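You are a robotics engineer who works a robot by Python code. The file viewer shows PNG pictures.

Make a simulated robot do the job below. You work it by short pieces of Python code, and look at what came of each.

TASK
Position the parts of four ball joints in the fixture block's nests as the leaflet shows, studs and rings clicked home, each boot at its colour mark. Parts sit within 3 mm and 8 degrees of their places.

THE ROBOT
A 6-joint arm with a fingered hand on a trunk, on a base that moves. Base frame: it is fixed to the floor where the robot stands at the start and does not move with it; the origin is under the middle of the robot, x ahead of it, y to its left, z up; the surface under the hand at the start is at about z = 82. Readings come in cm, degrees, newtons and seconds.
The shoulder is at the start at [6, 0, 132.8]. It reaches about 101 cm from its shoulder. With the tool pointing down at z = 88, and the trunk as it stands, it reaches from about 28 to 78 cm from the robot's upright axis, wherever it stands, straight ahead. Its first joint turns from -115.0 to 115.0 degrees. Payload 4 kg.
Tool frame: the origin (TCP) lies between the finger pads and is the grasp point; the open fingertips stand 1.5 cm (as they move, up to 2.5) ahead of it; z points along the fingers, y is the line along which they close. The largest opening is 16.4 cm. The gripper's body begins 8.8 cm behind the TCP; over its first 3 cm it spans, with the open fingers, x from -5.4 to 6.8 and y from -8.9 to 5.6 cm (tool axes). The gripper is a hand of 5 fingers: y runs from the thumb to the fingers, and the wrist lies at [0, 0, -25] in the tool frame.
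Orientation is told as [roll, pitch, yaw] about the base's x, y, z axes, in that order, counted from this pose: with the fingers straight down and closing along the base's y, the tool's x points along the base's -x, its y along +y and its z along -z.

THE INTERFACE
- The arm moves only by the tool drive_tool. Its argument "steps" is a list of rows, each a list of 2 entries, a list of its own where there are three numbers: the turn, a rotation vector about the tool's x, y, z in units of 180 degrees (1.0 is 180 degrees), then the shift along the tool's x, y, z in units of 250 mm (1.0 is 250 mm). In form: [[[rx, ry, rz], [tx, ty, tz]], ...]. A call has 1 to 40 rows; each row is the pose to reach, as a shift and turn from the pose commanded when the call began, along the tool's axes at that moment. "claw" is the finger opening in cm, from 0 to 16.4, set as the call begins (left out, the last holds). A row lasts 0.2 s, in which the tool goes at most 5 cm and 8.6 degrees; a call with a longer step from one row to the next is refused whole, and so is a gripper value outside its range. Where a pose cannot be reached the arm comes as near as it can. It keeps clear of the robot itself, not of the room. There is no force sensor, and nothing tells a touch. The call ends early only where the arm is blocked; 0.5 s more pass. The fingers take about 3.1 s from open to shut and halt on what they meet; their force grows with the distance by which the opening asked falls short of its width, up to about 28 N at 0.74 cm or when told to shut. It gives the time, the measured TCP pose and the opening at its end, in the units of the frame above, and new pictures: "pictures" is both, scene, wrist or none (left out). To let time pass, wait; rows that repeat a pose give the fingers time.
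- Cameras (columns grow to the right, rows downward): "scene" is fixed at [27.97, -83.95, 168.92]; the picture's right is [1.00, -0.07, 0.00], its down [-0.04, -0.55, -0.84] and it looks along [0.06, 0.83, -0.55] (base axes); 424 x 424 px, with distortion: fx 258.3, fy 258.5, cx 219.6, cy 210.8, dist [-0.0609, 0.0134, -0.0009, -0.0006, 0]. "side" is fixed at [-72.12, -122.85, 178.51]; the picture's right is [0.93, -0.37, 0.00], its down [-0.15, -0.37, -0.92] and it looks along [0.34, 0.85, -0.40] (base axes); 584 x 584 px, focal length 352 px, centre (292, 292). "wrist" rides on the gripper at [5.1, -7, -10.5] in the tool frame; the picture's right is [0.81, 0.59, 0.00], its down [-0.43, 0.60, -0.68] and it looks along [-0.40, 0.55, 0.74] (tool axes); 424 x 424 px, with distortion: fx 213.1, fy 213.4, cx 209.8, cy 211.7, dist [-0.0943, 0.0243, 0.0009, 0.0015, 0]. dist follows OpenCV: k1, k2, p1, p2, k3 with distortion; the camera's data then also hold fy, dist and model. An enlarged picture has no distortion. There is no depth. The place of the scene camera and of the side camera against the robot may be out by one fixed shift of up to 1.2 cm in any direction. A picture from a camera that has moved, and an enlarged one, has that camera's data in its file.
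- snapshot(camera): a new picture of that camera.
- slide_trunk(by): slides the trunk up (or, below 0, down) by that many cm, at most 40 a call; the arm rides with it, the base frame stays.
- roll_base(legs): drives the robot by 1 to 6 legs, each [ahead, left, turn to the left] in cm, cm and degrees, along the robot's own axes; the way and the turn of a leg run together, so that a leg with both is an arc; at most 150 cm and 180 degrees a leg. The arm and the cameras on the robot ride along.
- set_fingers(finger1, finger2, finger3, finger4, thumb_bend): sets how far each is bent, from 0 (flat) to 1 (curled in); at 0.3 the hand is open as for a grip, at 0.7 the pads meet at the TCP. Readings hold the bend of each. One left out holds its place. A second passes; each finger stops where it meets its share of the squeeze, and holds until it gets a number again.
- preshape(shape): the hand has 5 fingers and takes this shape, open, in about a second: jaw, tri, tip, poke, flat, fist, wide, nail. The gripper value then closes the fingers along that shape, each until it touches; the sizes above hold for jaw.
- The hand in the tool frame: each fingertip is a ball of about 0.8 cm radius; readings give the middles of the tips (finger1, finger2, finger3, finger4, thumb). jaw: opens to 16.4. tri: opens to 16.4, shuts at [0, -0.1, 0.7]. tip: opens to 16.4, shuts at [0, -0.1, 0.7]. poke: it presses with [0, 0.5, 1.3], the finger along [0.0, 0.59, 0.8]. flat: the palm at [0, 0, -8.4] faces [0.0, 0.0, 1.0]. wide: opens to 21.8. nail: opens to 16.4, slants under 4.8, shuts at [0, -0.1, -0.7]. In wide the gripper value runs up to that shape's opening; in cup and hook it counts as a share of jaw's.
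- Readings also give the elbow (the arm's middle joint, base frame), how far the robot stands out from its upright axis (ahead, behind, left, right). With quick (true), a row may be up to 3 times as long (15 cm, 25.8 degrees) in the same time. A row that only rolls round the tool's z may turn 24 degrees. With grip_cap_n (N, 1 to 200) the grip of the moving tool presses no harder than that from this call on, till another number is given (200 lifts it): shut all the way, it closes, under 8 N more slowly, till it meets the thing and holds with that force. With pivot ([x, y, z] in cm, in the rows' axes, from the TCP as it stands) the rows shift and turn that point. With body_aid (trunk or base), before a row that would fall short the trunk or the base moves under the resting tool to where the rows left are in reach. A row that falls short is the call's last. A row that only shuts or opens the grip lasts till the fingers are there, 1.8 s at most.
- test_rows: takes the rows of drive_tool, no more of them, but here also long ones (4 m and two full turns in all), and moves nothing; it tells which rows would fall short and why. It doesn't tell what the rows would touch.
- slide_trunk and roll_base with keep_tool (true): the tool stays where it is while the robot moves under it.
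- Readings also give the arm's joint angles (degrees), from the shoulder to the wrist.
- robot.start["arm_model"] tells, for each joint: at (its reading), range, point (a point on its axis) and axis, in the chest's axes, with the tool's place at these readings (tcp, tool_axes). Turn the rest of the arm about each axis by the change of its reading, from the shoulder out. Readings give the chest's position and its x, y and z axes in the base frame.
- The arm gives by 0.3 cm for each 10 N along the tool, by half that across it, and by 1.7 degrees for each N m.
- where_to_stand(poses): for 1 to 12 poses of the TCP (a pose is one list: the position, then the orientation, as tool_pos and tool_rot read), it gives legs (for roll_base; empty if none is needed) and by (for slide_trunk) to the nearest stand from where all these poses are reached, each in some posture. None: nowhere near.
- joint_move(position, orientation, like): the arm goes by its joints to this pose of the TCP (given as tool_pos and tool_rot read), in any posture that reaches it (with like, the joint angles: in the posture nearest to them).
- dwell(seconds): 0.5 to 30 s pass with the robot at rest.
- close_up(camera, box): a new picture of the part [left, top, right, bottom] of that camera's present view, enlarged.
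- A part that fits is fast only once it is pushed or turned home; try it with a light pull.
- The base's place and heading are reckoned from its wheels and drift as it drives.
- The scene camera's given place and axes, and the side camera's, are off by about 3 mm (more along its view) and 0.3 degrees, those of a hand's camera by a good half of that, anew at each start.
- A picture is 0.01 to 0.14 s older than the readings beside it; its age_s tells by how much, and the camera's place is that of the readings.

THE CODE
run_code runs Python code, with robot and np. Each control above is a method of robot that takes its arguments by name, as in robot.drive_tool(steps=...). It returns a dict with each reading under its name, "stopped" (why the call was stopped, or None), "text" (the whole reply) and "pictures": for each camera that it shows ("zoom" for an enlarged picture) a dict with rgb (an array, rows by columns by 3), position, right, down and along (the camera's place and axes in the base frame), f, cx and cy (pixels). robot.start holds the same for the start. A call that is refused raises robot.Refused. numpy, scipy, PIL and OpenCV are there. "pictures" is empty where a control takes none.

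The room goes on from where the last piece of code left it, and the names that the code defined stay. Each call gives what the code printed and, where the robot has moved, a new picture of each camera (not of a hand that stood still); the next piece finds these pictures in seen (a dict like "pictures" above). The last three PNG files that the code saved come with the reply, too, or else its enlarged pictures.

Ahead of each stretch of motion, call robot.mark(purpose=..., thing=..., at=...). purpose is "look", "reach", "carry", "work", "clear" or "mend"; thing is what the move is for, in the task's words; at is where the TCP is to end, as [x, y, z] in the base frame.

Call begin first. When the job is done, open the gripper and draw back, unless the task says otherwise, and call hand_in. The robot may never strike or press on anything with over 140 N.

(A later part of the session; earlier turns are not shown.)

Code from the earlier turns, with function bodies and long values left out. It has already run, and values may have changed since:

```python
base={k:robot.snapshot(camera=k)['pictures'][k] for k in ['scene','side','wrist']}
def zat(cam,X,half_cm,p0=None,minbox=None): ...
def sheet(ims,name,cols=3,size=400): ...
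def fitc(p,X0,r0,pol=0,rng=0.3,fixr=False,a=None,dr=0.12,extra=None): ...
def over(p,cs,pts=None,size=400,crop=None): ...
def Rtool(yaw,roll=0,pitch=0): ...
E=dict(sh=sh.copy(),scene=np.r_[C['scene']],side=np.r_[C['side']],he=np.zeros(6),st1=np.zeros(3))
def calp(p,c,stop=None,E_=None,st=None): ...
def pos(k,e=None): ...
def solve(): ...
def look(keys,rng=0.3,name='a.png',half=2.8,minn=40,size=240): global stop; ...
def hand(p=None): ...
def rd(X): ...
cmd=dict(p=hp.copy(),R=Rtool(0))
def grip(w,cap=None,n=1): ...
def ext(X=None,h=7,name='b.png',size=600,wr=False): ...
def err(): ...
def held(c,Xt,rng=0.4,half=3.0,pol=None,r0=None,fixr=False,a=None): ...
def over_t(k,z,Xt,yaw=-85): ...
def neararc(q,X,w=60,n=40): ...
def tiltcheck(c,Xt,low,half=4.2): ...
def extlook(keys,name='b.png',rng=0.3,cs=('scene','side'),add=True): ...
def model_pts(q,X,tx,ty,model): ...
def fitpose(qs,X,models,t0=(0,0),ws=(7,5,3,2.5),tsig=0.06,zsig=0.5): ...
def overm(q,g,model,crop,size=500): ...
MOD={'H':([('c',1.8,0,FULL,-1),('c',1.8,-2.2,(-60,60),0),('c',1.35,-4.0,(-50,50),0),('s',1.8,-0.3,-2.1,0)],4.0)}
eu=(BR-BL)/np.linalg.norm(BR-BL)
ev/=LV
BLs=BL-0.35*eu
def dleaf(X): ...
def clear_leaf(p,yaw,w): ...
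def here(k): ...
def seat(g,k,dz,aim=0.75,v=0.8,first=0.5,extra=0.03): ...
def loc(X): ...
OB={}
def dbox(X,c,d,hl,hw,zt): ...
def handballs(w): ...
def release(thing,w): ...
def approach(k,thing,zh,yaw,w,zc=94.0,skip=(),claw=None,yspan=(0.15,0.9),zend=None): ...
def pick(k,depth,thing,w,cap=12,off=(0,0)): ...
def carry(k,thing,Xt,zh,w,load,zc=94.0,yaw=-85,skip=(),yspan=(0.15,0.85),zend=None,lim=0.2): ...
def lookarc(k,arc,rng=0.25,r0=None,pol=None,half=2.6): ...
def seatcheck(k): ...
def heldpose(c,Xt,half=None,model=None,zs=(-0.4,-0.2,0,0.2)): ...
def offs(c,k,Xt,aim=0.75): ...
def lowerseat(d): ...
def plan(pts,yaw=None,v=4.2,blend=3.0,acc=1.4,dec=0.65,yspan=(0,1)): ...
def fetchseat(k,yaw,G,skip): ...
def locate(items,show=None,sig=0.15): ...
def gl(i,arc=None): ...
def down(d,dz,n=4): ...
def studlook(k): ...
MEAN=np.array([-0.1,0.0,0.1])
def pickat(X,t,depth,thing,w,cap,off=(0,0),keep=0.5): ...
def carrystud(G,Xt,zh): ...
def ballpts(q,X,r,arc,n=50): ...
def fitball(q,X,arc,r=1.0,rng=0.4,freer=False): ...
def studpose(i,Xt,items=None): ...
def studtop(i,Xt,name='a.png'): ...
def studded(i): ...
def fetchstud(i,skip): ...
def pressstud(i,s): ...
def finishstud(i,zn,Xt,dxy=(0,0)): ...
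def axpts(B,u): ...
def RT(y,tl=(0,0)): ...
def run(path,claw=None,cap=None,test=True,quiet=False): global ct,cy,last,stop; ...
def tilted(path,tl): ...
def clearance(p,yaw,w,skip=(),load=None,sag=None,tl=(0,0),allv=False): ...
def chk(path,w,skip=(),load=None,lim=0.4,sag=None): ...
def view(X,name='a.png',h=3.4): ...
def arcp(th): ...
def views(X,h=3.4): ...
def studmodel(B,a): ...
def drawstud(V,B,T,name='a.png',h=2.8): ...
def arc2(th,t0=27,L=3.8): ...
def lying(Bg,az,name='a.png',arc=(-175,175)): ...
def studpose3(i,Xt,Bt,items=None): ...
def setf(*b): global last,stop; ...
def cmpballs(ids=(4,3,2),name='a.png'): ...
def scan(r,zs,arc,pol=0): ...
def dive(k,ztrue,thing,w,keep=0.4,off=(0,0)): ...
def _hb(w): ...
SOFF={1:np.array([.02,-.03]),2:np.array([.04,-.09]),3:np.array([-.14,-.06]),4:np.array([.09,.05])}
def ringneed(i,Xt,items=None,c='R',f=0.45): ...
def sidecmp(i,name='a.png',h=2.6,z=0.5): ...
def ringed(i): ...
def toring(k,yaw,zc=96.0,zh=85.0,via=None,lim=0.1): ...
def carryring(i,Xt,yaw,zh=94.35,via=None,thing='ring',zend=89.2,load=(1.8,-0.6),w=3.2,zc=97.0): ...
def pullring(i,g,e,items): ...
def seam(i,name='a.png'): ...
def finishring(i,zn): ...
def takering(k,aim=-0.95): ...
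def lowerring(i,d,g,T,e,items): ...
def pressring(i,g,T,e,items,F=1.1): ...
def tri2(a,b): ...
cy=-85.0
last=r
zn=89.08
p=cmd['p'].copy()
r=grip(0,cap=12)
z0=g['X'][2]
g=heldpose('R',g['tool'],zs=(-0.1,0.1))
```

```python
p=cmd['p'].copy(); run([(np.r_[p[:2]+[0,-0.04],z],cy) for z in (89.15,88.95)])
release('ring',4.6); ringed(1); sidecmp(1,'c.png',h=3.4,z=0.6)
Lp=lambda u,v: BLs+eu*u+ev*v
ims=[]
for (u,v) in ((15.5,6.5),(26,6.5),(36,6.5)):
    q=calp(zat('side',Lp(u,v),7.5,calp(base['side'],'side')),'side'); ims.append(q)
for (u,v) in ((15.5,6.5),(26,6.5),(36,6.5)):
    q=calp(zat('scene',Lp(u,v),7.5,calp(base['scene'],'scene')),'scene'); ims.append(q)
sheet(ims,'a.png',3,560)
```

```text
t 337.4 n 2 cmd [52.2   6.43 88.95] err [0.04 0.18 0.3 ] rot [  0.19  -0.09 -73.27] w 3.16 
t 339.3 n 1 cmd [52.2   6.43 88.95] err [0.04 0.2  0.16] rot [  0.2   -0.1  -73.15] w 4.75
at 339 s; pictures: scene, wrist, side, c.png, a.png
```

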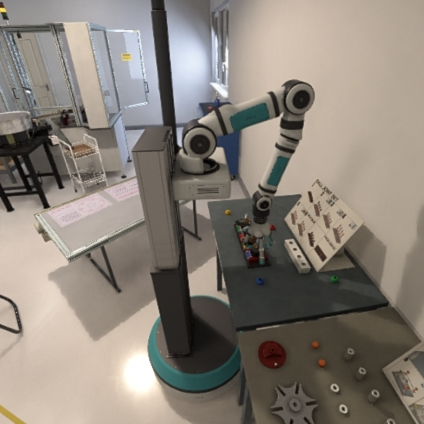

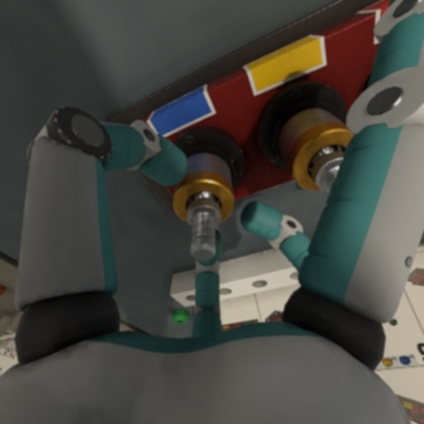

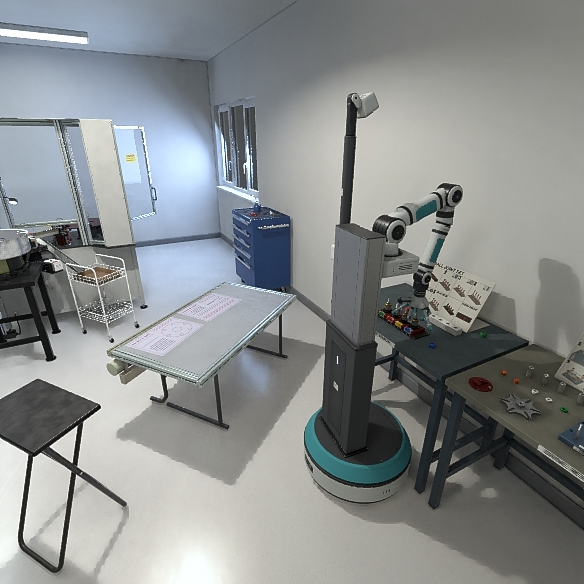

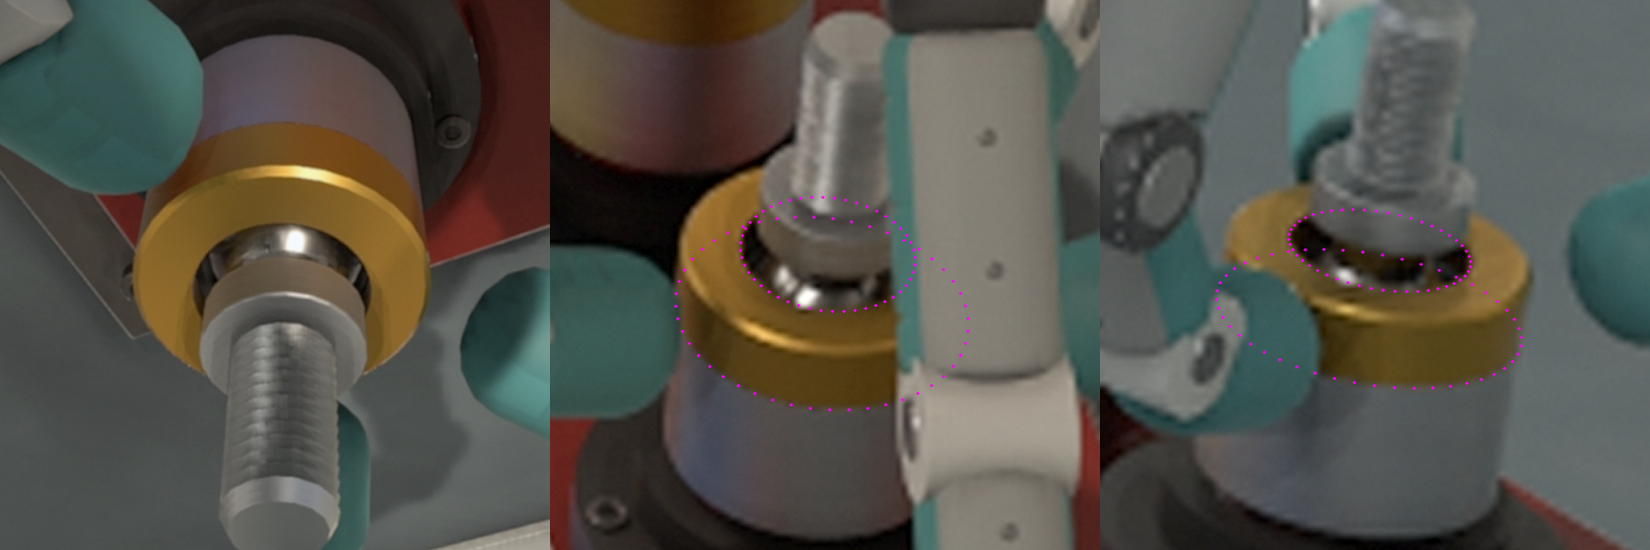

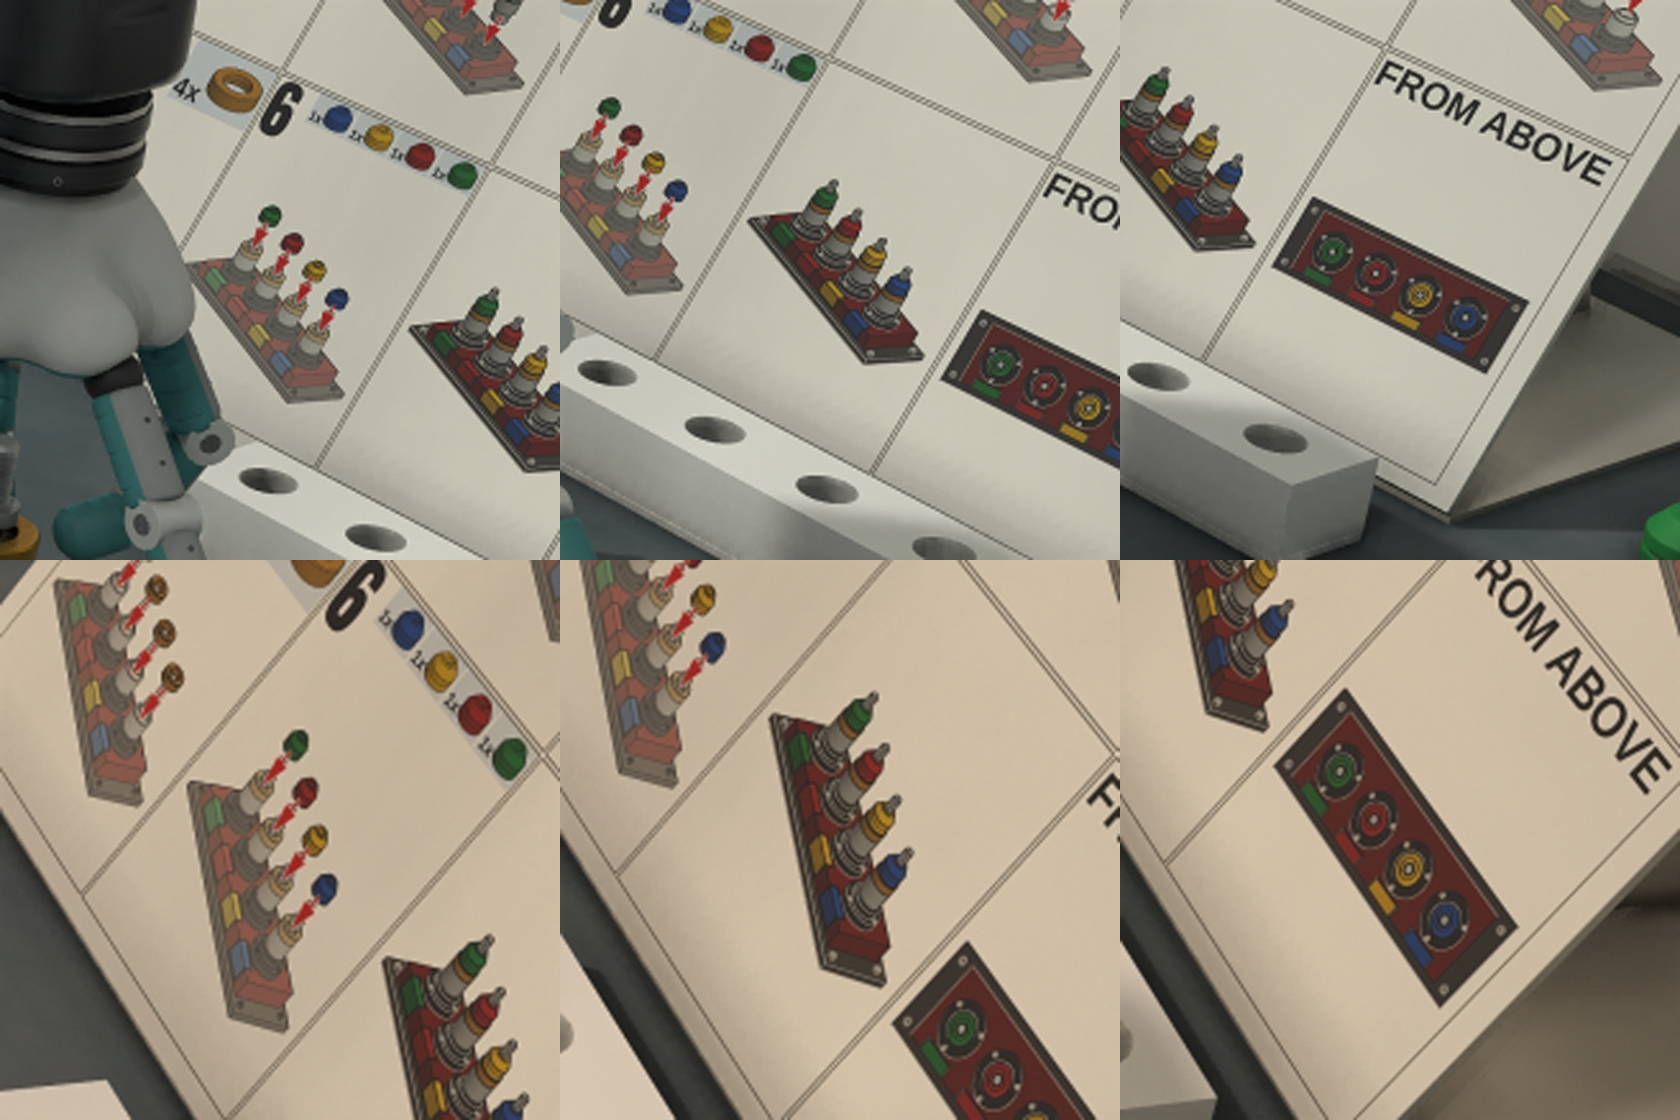

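```python
def toboot(k,yaw,zc=96.3,zh=85.8,via=None,lim=0.1,yspan=(0.25,0.9)):
    X=rd(pos(k)); X[:2]+=[0.08,0.0]; p=cmd['p'].copy(); m=p+(X-p)*0.7
    path=chk(plan([[p[0],p[1],zc+0.5]]+(via or [[m[0],m[1],zc-1]])+[[X[0],X[1],zh+3],[X[0],X[1],zh]],yaw,yspan=yspan,blend=3),4.7,(),None,lim)
    cl=[clearance(q,y,4.7) for q,y in path]; print(cl); assert min(cl[3:])[0]>0.6
    robot.mark(purpose='reach',thing='boot',at=[X[0],X[1],82.3]); run(path)
    look([k],rng=0.35); solve(); print(pos(k))
toboot('Bb',-70)
X=here('Bb'); p0=robot.snapshot(camera='wrist')['pictures']['wrist']; q0=calp(p0,'wrist',None,st=0)
q=calp(zat('wrist',X-[0,0,0.8],2.4,q0),'wrist',None,st=0); f=fitc(q,X,0.62,1,rng=0.15,dr=0.04); X=f['X']; print(f['X'],f['r'],f['n'])
d=q['position']-X; a0=np.arctan2(d[1],d[0]); zs=np.arange(-2.2,0.25,0.02)
for r_,arc in ((1.65,(-45,30)),(1.0,(-45,45)),(0.62,(150,210))):
    v=scan(r_,zs,arc); print(r_,[(round(float(z),2),round(float(x),1)) for z,x,a,b in zip(zs[1:-1],v[1:-1],v[:-2],v[2:]) if x>a and x>b and x>0.8])
for z,arc in ((0,(0,358)),(-0.9,(-120,-70))):
    rs=np.arange(0.75,1.9,0.01) if z==0 else np.arange(1.4,1.9,0.01); v=np.array([scan(r_,[z],arc)[0] for r_ in rs]); print(z,rs[v.argmax()])
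sheet([over(q,[(X,0.62),(X,1.0),(X-[0,0,.9],1.65),(X-[0,0,1.9],1.65)],size=900,crop=(X-[0,0,.8],2.4))],'b.png',1,900)
```

```text
least clearance (0.26, 'G1') at 0 of 12
[(0.28, 'G1'), (1.34, 'G1'), (2.11, 'G1'), (2.71, 'G1'), (3.42, 'G1'), (5.36, 'G1'), (6.31, 'G1'), (6.17, 'Bb'), (4.39, 'Bb'), (3.03, 'Bb'), (2.17, 'Bb'), (1.83, 'Bb')]
t 342.8 n 12 cmd [51.11 -8.92 85.8 ] err [-0.23 -0.1  -0.02] rot [  0.02   0.05 -70.23] w 4.75 
Bb d [0.   0.03] r 0.626 n 90 
[50.65 -9.02 84.13]
[51.03 -8.89 84.14] 0.6271599148648058 90
1.65 [(-2.16, 1.3), (-1.98, 1.4), (-1.84, 5.1), (-1.46, 1.6), (-1.3, 1.1), (-1.22, 1.6), (-0.7, 3.3)]
1.0 [(-1.94, 1.5), (-0.08, 1.3)]
0.62 [(-1.9, 8.4), (-1.42, 1.3), (-1.28, 1.0), (-1.16, 7.3), (-0.6, 5.3), (0.02, 7.8)]
0 1.0400000000000003
-0.9 1.6500000000000001
at 343 s; pictures: scene, wrist, side, a.png, b.png
```

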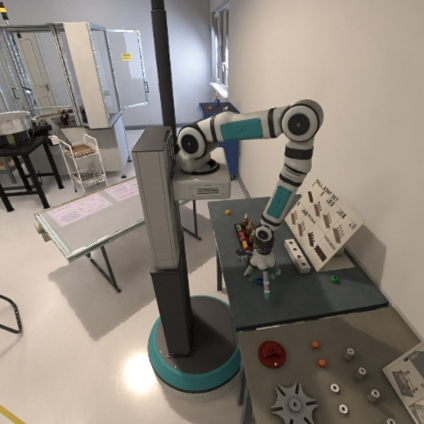

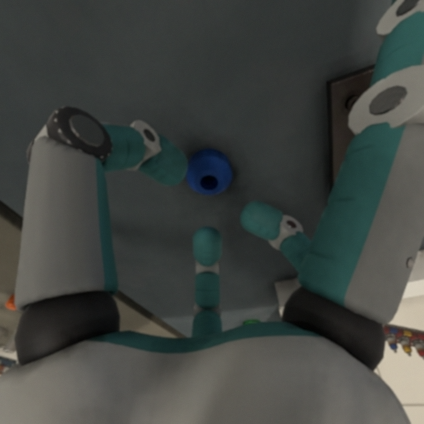

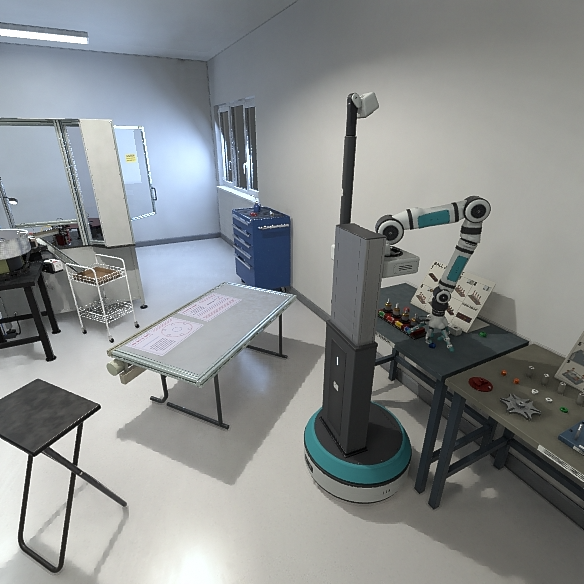

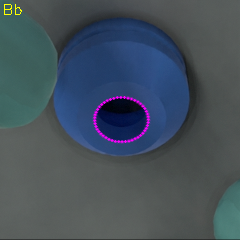

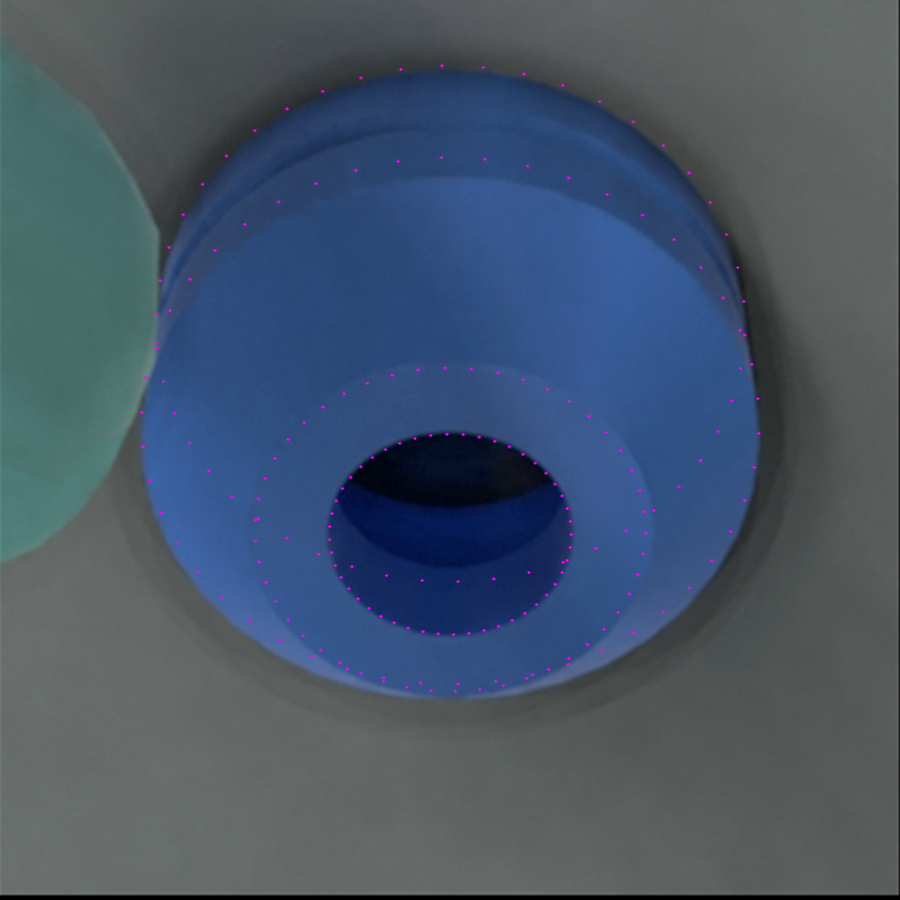

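```python
MOD['B']=([('c',0.627,0,(0,360),0),('c',1.04,0,(0,360),0),('c',1.65,-0.7,(-110,110),0),('c',1.65,-1.85,(-50,50),0),('c',0.627,-0.6,(130,230),0)],1.85)
E.setdefault('pU4',E['pG4'].copy())
def extstuds(ids=(1,2,3,4),name='a.png',ring=True):
    ims=[]; out={}
    for i in ids:
        G=pos('G%d'%i); U=np.r_[G[:2]+SOFF[i],G[2]+4.38]; res_=[]; qs=[]
        for c in ('scene','side'):
            q=calp(zat(c,G+[0,0,2.3],3.4,calp(base[c],c)),c); qs.append(q)
        gs=fitpose(qs,U,[[('c',0.495,0,(0,360),0),('s',0.6,-0.25,-1.6,0)]]*2,ws=(3,2,1.5),zsig=0.04)
        mr=[('c',1.8,-0.95,(-75,75),0),('s',1.8,-0.2,-0.9,0),('s',1.8,-1.1,-3.0,0),('c',1.74,0,(60,130),0),('c',1.74,0,(-130,-60),0)]
        gr=fitpose(qs,G+[0,0,0.95],[mr]*2,ws=(3,2,1.5),zsig=0.04,tsig=0.01)
        print(i,'top',gs['X'],'%d/%d'%(gs['n'],gs['N']),'ring',gr['X'],'%d/%d'%(gr['n'],gr['N']),'ring-G',(gr['X']-G)[:2],'top-ring',gs['X']-gr['X']); out[i]=(gs['X'],gr['X'])
        for q in qs:
            pts=np.r_[model_pts(q,gs['X'],*gs['t'],[('c',0.495,0,(0,360),0),('s',0.6,-0.25,-1.6,0)])[0][::4],model_pts(q,gr['X'],*gr['t'],mr)[0][::3]]
            ims.append(over(q,[],pts,420,(G+[0,0,2.0],3.4)))
    sheet(ims[0::2]+ims[1::2],name,len(ids),420); return out
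ST=extstuds()
```

```text
1 top [51.57  6.21 93.68] 132/236 ring [51.59  6.31 90.2 ] 111/254 ring-G [-0.01 -0.02] top-ring [-0.02 -0.1   3.47]
2 top [51.07 13.19 93.6 ] 203/236 ring [50.98 13.3  90.2 ] 156/254 ring-G [ 0.07 -0.05] top-ring [ 0.09 -0.11  3.4 ]
3 top [50.28 20.2  93.6 ] 220/236 ring [50.33 20.25 90.19] 191/254 ring-G [-0.   -0.01] top-ring [-0.05 -0.05  3.42]
4 top [49.84 27.3  93.59] 227/236 ring [49.73 27.27 90.17] 156/254 ring-G [ 0.04 -0.04] top-ring [0.11 0.03 3.41]
at 343 s; pictures: a.png
```

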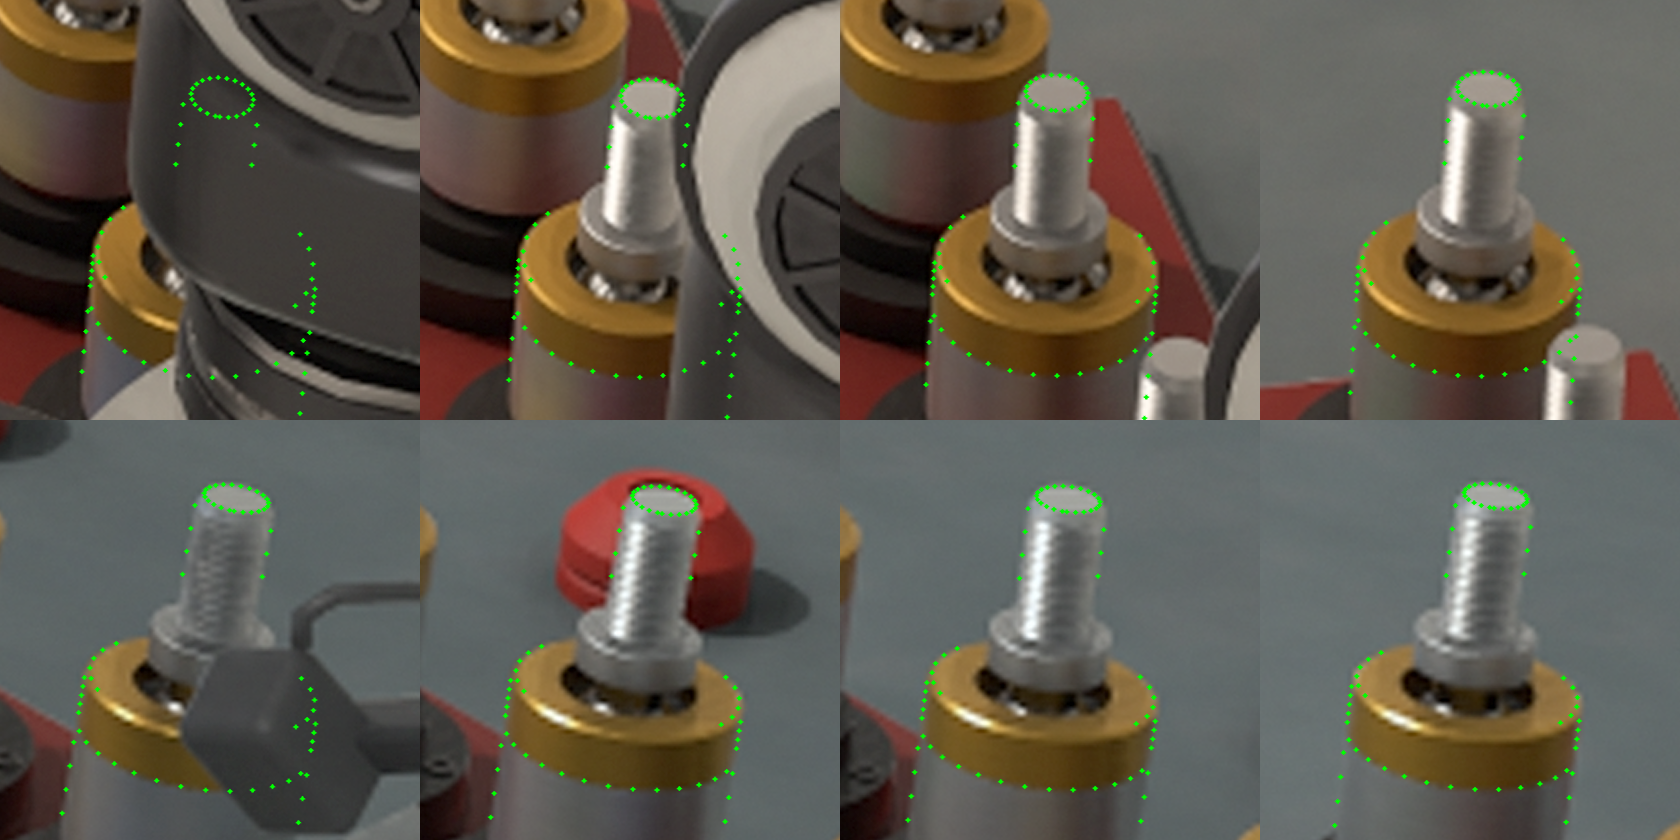

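```python
def takeboot(k,aim=-1.8):
    dive(k,E['cB'][0]+aim,'boot',None,off=(-0.02,-0.08))
    hp,hR=hand(); g=heldpose('B',hR.T@(rd(pos(k))-hp),zs=(0,)); print(last['fingertips'])
    dz=float(np.clip(aim-g['tool'][2],-0.3,0.2))
    if abs(dz)>0.17:
        p=cmd['p']+[0,0,dz*0.7]; r=run([(p,cy),(p,cy)],0,6,test=False)
    else: r=grip(0,cap=6)
    print(r['fingertips']); OB.pop(k,None)
    g=heldpose('B',g['tool'],zs=(-0.1,0,0.1)); sheet([g['im']],'a.png',1,500); return g
g=takeboot('Bb'); view(g['X']-[0,0,1],'b.png',3.5)
```

```text
t 344.2 n 5 cmd [51.25 -8.82 82.28] err [-0.09  0.04  0.1 ] rot [ -0.01  -0.13 -70.19] w 4.75 
held B top [51.04 -8.81 84.17] tool [ 0.   -0.13 -1.79] lean deg [0.03 0.3 ] bottom [51.04 -8.82 82.32] n 256/285 rms 0.26 [256]
[[11.31, -3.65, -1.1], [1.76, 2.55, -0.73], [-1.8, 2.49, -0.69], [-11.08, -3.66, -0.9], [-0.01, -3.06, -0.73]]
t 345.5 n 1 cmd [51.25 -8.82 82.28] err [-0.11  0.07  0.1 ] rot [ -0.03  -0.11 -70.19] w 2.89 
[[10.99, -3.55, -0.77], [1.22, 1.7, -0.89], [-1.17, 1.69, -0.79], [-10.58, -3.5, -0.58], [0.06, -2.42, -0.83]]
held B top [50.9  -8.75 84.23] tool [ 0.08 -0.23 -1.85] lean deg [-1.18  1.43] bottom [50.94 -8.79 82.38] n 241/285 rms 0.25 [241, 240, 239]
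at 345 s; pictures: scene, wrist, side, a.png, b.png
```

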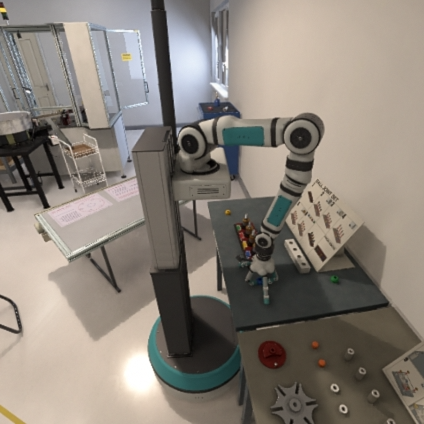

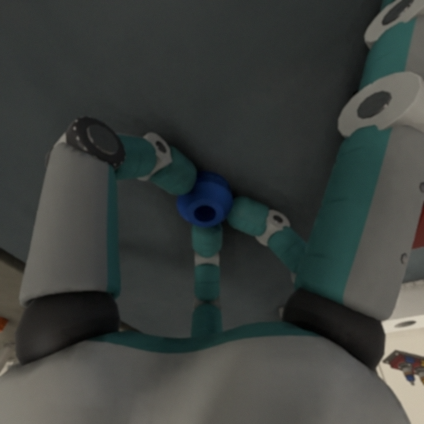

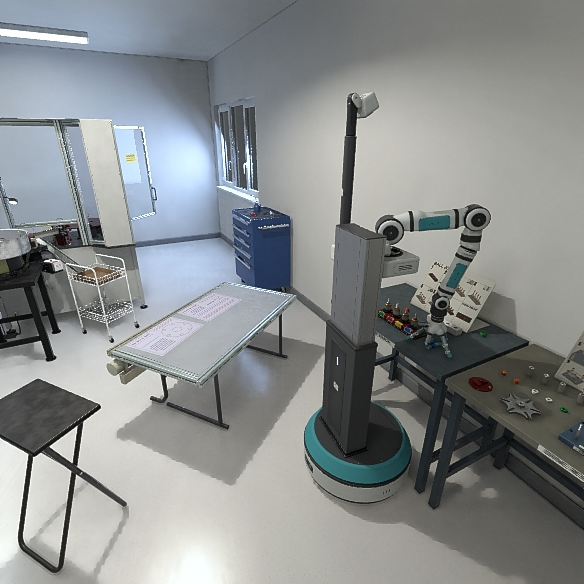

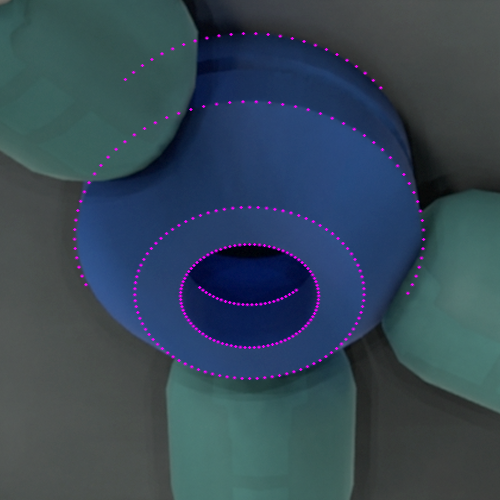

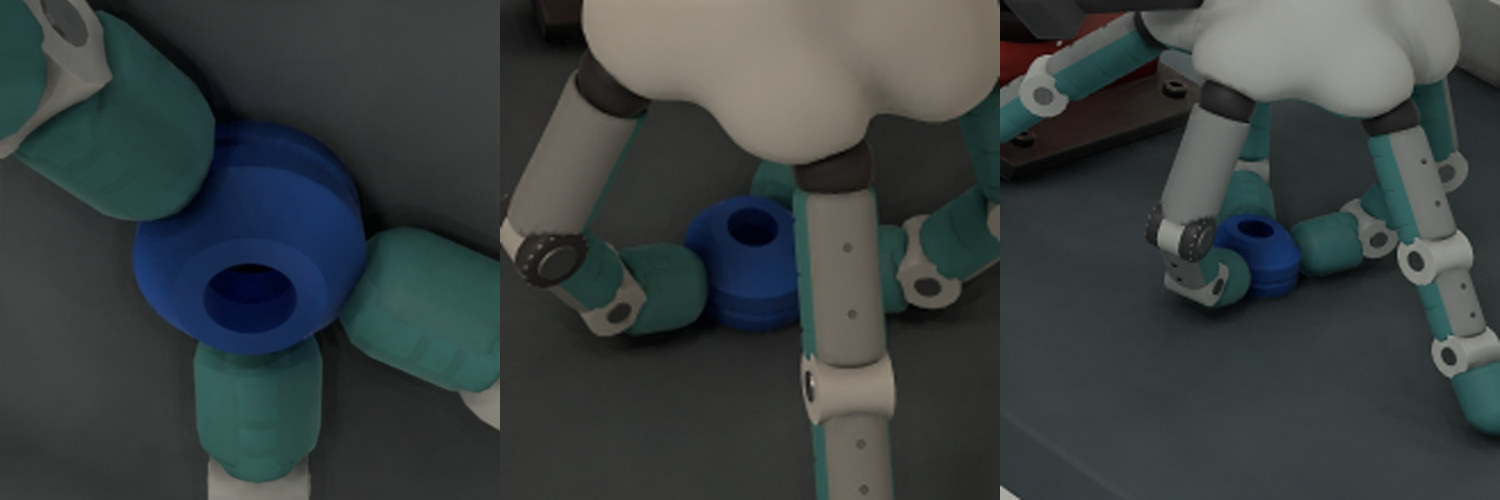

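```python
RINGW={i:np.r_[ST[i][1][:2],90.19] for i in ST}; TOPW={i:np.r_[ST[i][0][:2],93.6] for i in ST}
TOPW[1][:2]=RINGW[1][:2]+[0.02,-0.05]
def carryboot(i,Xt,yaw,via=None,zc=97.0,up=5.5):
    o=Rtool(yaw)@np.array([Xt[0],Xt[1],0]); t=rd(TOPW[i])-o+[0.08,0.0,0]; t[2]=93.6+0.7+1.85+Xt[2]; p=cmd['p'].copy(); m=p+(t-p)*0.45
    pts=[[p[0],p[1],p[2]+up]]+(via if via is not None else [[m[0],m[1],zc]])+[[t[0],t[1],zc+0.3],t]
    path=plan(pts,yaw,v=3.6,acc=0.7,dec=0.5,blend=3,yspan=(0.15,0.8)); load=(1.7,-0.6)
    chk(path,3.0,['G%d'%i],load,0.4); cl=[clearance(q,y,3.0,(),load) for q,y in path]; print(cl); assert min(cl[:-1])[0]>0.5
    robot.mark(purpose='carry',thing='boot',at=[t[0],t[1],90.2]); run(path); print(last['fingertips'])
MST=[('c',1.8,-0.1,(-95,95),0),('c',1.72,0,(-95,95),0),('c',1.07,0,(-70,70),0),('c',1.8,-0.95,(-60,60),0)]
MCOL=[('c',0.95,-0.5,(-70,70),0),('c',0.95,-0.05,(-80,80),0)]
def bootneed(i,Xt,name='a.png'):
    p0=robot.snapshot(camera='wrist')['pictures']['wrist']; hp,hR=hand(p0); q0=calp(p0,'wrist',None,st=0); Q=rd(RINGW[i])
    q=calp(zat('wrist',Q+[0,0,0.5],2.6,q0),'wrist',None,st=0); a=np.arctan2(*(q['position']-Q)[1::-1])+np.radians(np.linspace(-85,85,50))
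    f=fitc(q,Q-[0,0,0.1],1.8,0,rng=0.3,fixr=True,a=a,extra=[(-0.73,0.1,0),(0,-0.85,0)])
    gr=fitpose([q],f['X']+[0,0,0.1],[MST],ws=(5,3,2.5),tsig=0.005,zsig=0.05); t=gr['X']-Q
    C=gr['X']+[0,0,1.1]+np.r_[0.47*(TOPW[i]-RINGW[i])[:2],0]; gc=fitpose([q],C,[MCOL],ws=(5,3,2.5),tsig=0.005,zsig=0.01)
    print('ring shift',t,'%d/%d'%(gr['n'],gr['N']),'collar-ring',gc['X']-gr['X'],'%d/%d'%(gc['n'],gc['N']),'-> top off',(gc['X']-gr['X'])[:2]/0.47,'stored',(TOPW[i]-RINGW[i])[:2])
    g=heldpose('B',Xt,zs=(0,0.15)); U=rd(TOPW[i])+t; M=g['X']-g['ax']*0.5; e=err()-t; d=U[:2]-M[:2]
    print('need',d,'bottom over stud top %.2f'%(g['bot'][2]-U[2]),'over ring %.2f'%(g['bot'][2]-gr['X'][2]),'true err',e)
    pts=np.r_[model_pts(q,gr['X'],0,0,MST)[0][::2],model_pts(q,gc['X'],0,0,MCOL)[0][::2]]
    sheet([over(q,[],pts,600,(Q+[0,0,0.5],2.6)),g['im']],name,2,600); return d,g,U,e,t
Xt=g['tool']; carryboot(1,Xt,-73,via=[],up=14.0)
d,g,U,e,t=bootneed(1,Xt); Xt=g['tool']; ST1=extstuds((1,),'b.png')
```

```text
least clearance (0.79, 'plate') at 0 of 15
[(0.79, 'plate'), (0.83, 'plate'), (1.71, 'plate'), (3.63, 'block'), (5.4, 'block'), (7.82, 'G1'), (6.87, 'G1'), (5.01, 'G1'), (4.23, 'G1'), (3.56, 'G1'), (3.31, 'G1'), (2.74, 'G1'), (1.61, 'G1'), (0.84, 'G1'), (0.52, 'G1')]
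t 349.4 n 15 cmd [52.37  6.36 94.3 ] err [-0.05  0.02 -0.02] rot [ -0.11  -0.09 -73.16] w 2.89 
[[8.92, -2.86, 0.49], [1.22, 1.7, -0.89], [-1.34, 1.67, -0.68], [-9.84, -3.17, 0.07], [0.06, -2.35, -0.81]]
ring shift [ 0.06  0.05 -0.14] 148/159 collar-ring [-0.03  0.05  1.1 ] 50/75 -> top off [-0.06  0.11] stored [ 0.02 -0.05]
held B top [52.13  6.34 96.12] tool [ 0.02 -0.19 -1.84] lean deg [-0.09  0.09] bottom [52.14  6.34 94.27] n 218/285 rms 0.28 [217, 218]
need [-0.02  0.07] bottom over stud top 0.81 over ring 4.22 true err [-0.11 -0.03  0.12]
1 top [51.72  6.33 93.61] 110/236 ring [51.59  6.33 90.2 ] 174/254 ring-G [-0.01 -0.  ] top-ring [ 0.12 -0.    3.41]
at 349 s; pictures: scene, wrist, side, a.png, b.png
```

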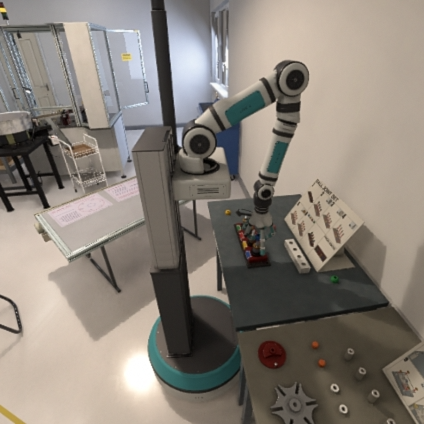

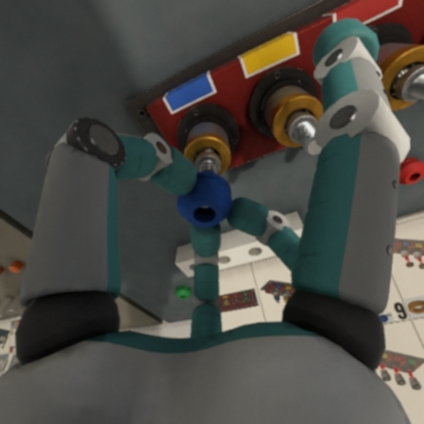

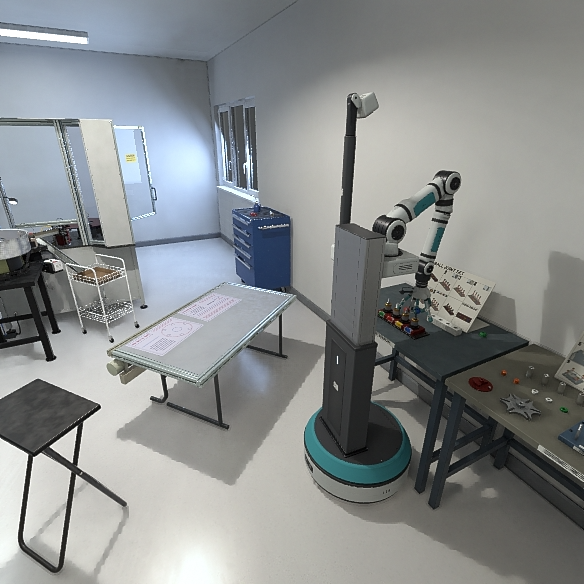

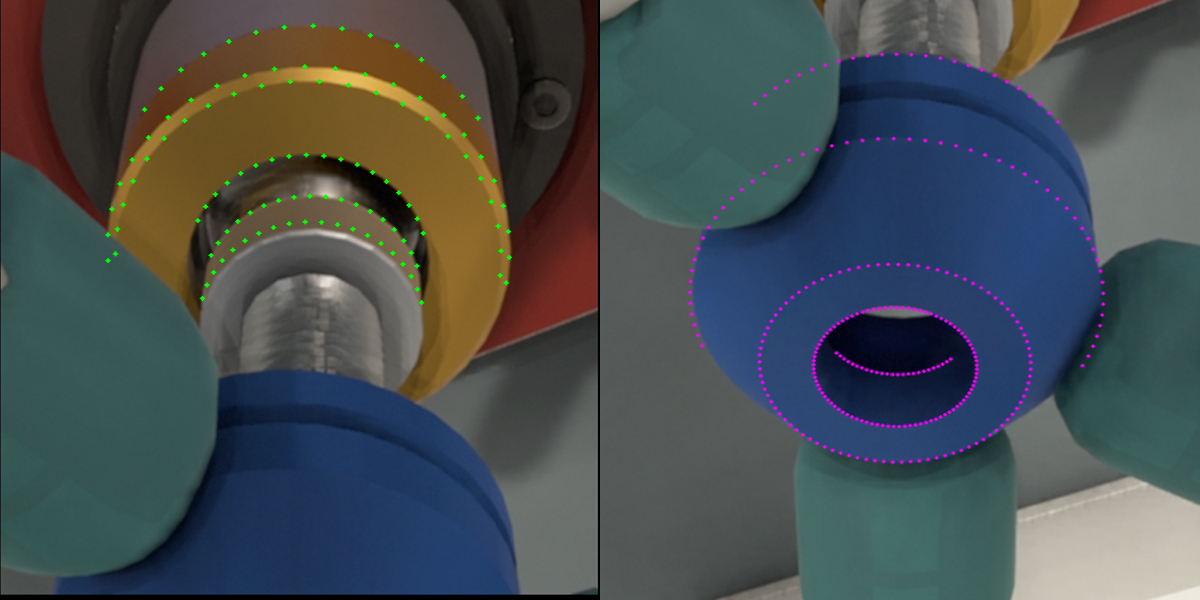

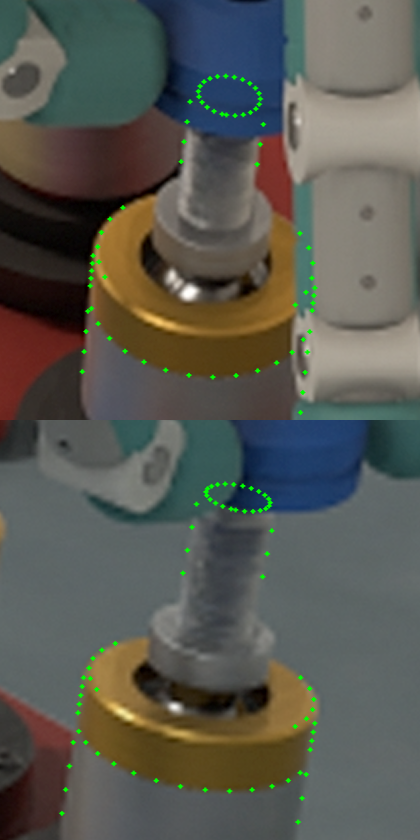

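```python
TOPW[1][:2]=RINGW[1][:2]+[0.11,0.03]; d=d+[0.09,0.08]
def bootdown1(d,g,U,e):
    d=d+0.4*(e-MEAN)[:2]; dz=(U[2]-0.95)-g['bot'][2]+0.5*(e-MEAN)[2]; assert abs(d).max()<0.4
    p=cmd['p'].copy(); run([(p+[d[0]*a,d[1]*a,dz*z],cy) for a,z in ((0.7,0.15),(1,0.45),(1,0.8),(1,1))])
bootdown1(d,g,U,e)
d,g,U,e,t=bootneed(1,Xt)
```

```text
t 350.5 n 4 cmd [52.44  6.5  92.55] err [0.03 0.04 0.05] rot [ -0.13  -0.07 -73.23] w 2.89 
ring shift [ 0.06  0.03 -0.05] 134/159 collar-ring [ 0.06 -0.02  1.1 ] 23/75 -> top off [ 0.14 -0.03] stored [0.11 0.03]
held B top [52.28  6.51 94.45] tool [ 0.03 -0.2  -1.85] lean deg [ 0.18 -0.07] bottom [52.27  6.51 92.6 ] n 231/285 rms 0.23 [231, 229]
need [-0.07 -0.03] bottom over stud top -0.95 over ring 2.46 true err [-0.03  0.01  0.1 ]
at 351 s; pictures: scene, wrist, side, a.png
```

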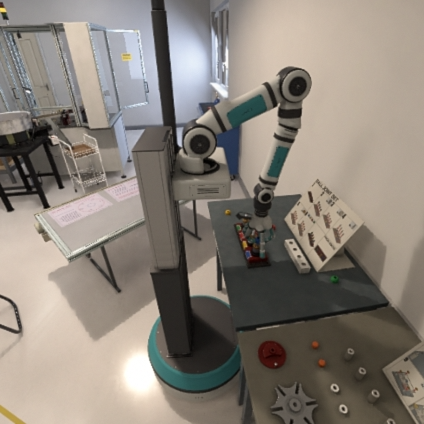

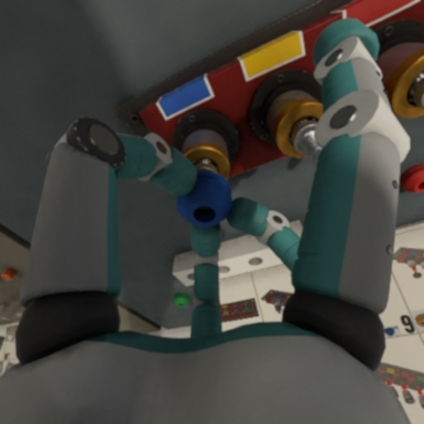

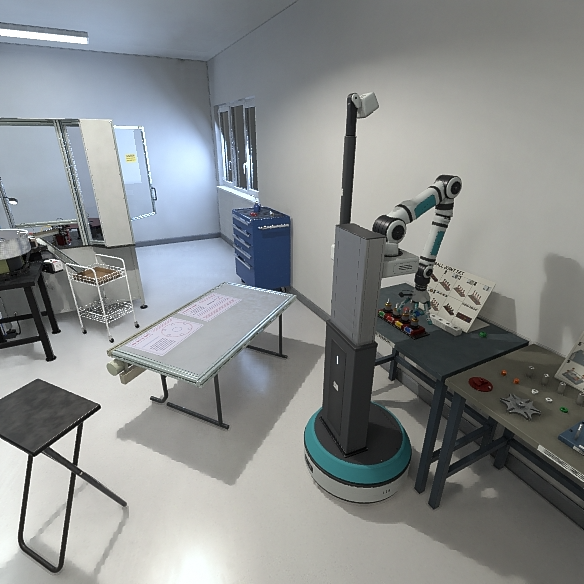

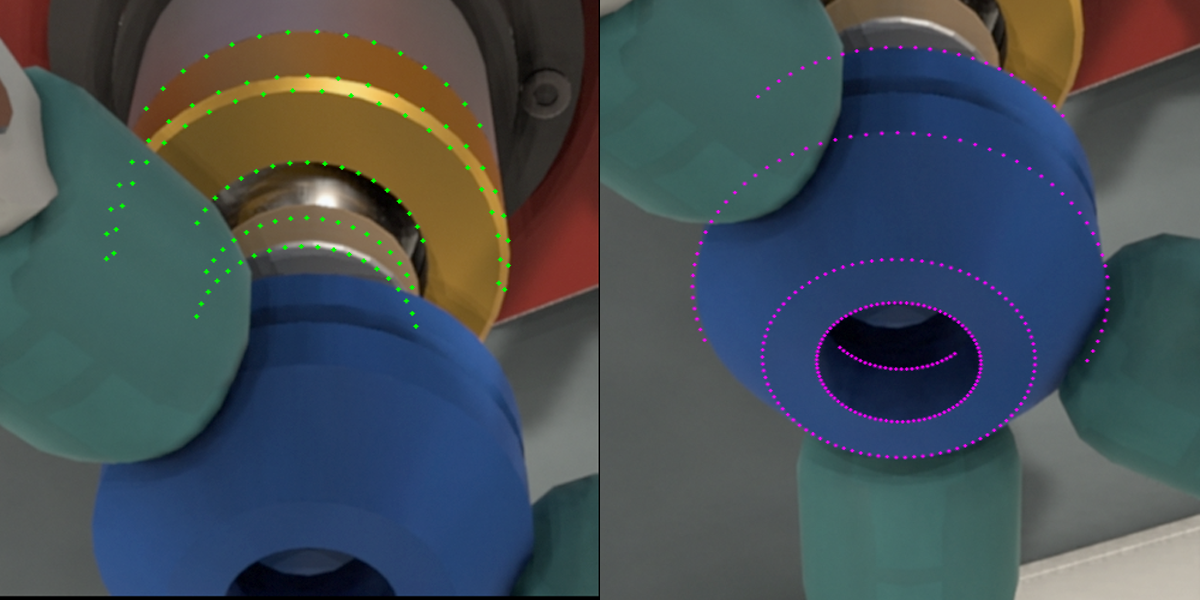

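```python
def bootdown2(d,dz=-0.85):
    p=cmd['p'].copy(); d=0.75*d; assert abs(d).max()<0.25
    run([(p+[d[0],d[1],dz*z],cy) for z in (0.15,0.45,0.75,1)]); print(last['fingertips'])
bootdown2(d); d,g,U,e,t=bootneed(1,Xt)
```

```text
t 351.7 n 4 cmd [52.38  6.47 91.7 ] err [-0.07 -0.11  0.14] rot [ -0.08  -0.09 -73.13] w 2.89 
[[8.92, -2.86, 0.49], [1.22, 1.7, -0.89], [-1.34, 1.67, -0.68], [-9.84, -3.17, 0.07], [0.06, -2.35, -0.81]]
ring shift [ 0.09 -0.06 -0.08] 123/159 collar-ring [0.02 0.05 1.1 ] 29/75 -> top off [0.05 0.12] stored [0.11 0.03]
held B top [52.12  6.33 93.68] tool [ 0.03 -0.19 -1.85] lean deg [-0.08 -0.22] bottom [52.13  6.34 91.83] n 192/285 rms 0.26 [192, 190]
need [0.11 0.06] bottom over stud top -1.68 over ring 1.73 true err [-0.16 -0.05  0.22]
at 352 s; pictures: scene, wrist, side, a.png
```

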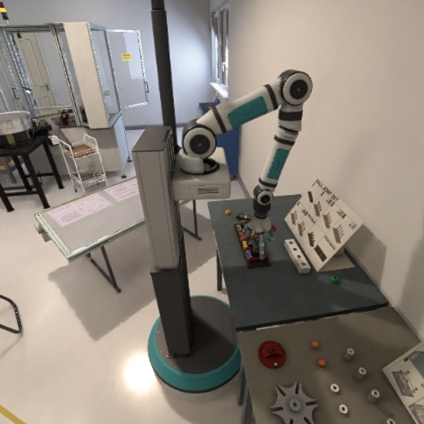

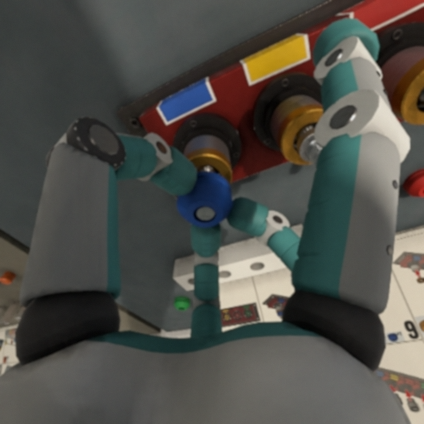

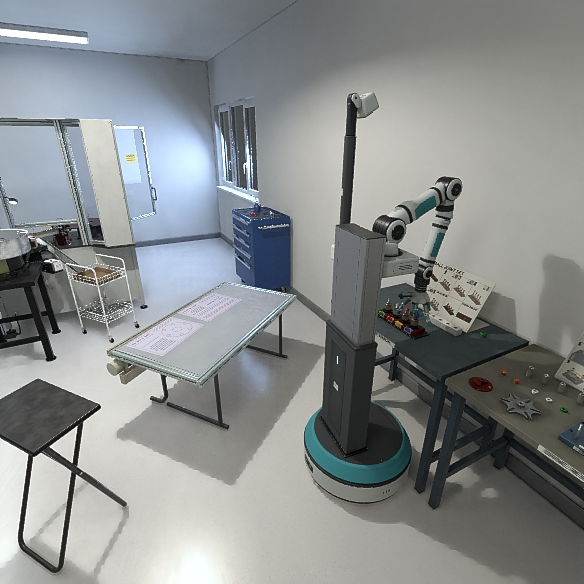

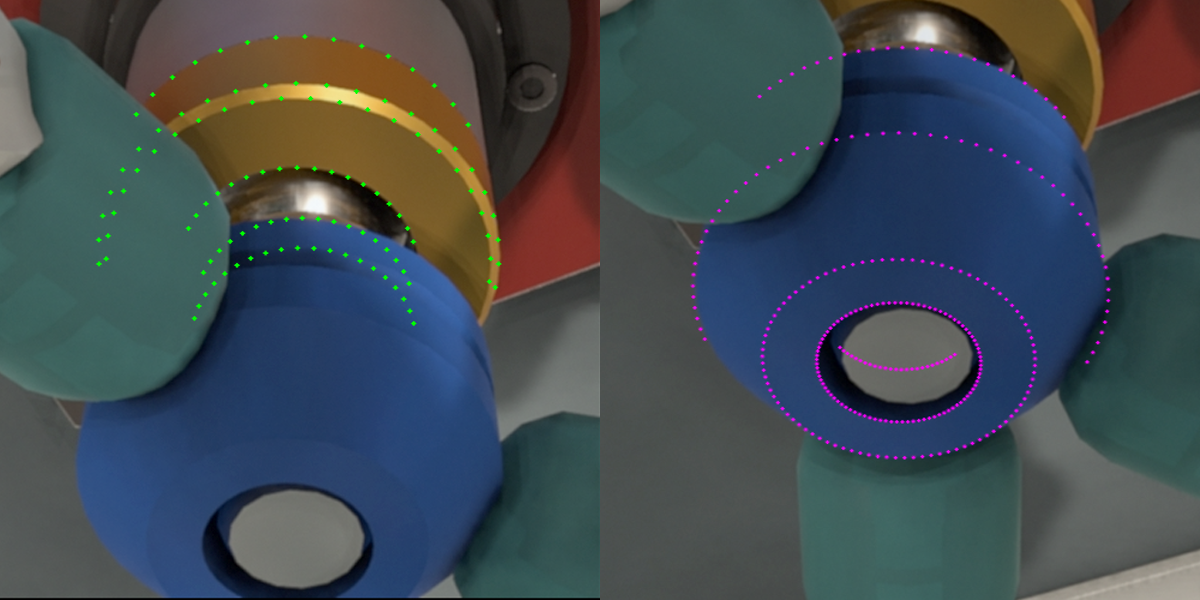

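```python
def bootdown3(i,d,g,U,e,t,push=0.22):
    Q=rd(RINGW[i])+t; gap=g['bot'][2]-Q[2]; d=d-0.45*(TOPW[i]-RINGW[i])[:2]+0.4*(e-MEAN)[:2]; D=gap-0.6*(e-MEAN)[2]+push; p=cmd['p'].copy(); assert abs(d).max()<0.25
    run([(p+[d[0]*a,d[1]*a,-D*z],cy) for a,z in ((0.4,0.14),(0.8,0.4),(1,0.67),(1,0.88),(1,1))]); print(last['fingertips'])
def bootseen(i,name='b.png'):
    ims=[]; X=RINGW[i]+[0,0,1.0]; h=3.2
    p0=robot.snapshot(camera='wrist')['pictures']['wrist']; q0=calp(p0,'wrist',None,st=0)
    q=calp(zat('wrist',rd(X),h,q0),'wrist',None,st=0); ims.append(over(q,[],size=550,crop=(rd(X),h)))
    for c in ('scene','side'):
        q=calp(zat(c,X,h,calp(base[c],c)),c); ims.append(over(q,[(RINGW[i],1.65),(RINGW[i]+[0,0,1.85],1.04),(RINGW[i]+[0,0,3.41],0.495)],size=550,crop=(X,h)))
    sheet(ims,name,3,550)
bootdown3(1,d,g,U,e,t); g=heldpose('B',Xt,zs=(0,0.1)); print(g['bot']-rd(RINGW[1]),err()); bootseen(1)
```

```text
t 352.8 n 5 cmd [52.42  6.49 89.83] err [0.04 0.08 0.23] rot [ -0.08  -0.   -73.19] w 2.94 
[[8.92, -2.86, 0.49], [1.22, 1.7, -0.89], [-1.33, 1.6, -0.83], [-9.84, -3.17, 0.07], [0.06, -2.35, -0.81]]
held B top [52.25  6.55 92.04] tool [ 0.04 -0.21 -1.98] lean deg [ 0.3  -0.11] bottom [52.24  6.56 90.2 ] n 151/285 rms 0.51 [147, 151]
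[0.21 0.14 0.01] [0.04 0.08 0.23]
at 353 s; pictures: scene, wrist, side, b.png
```

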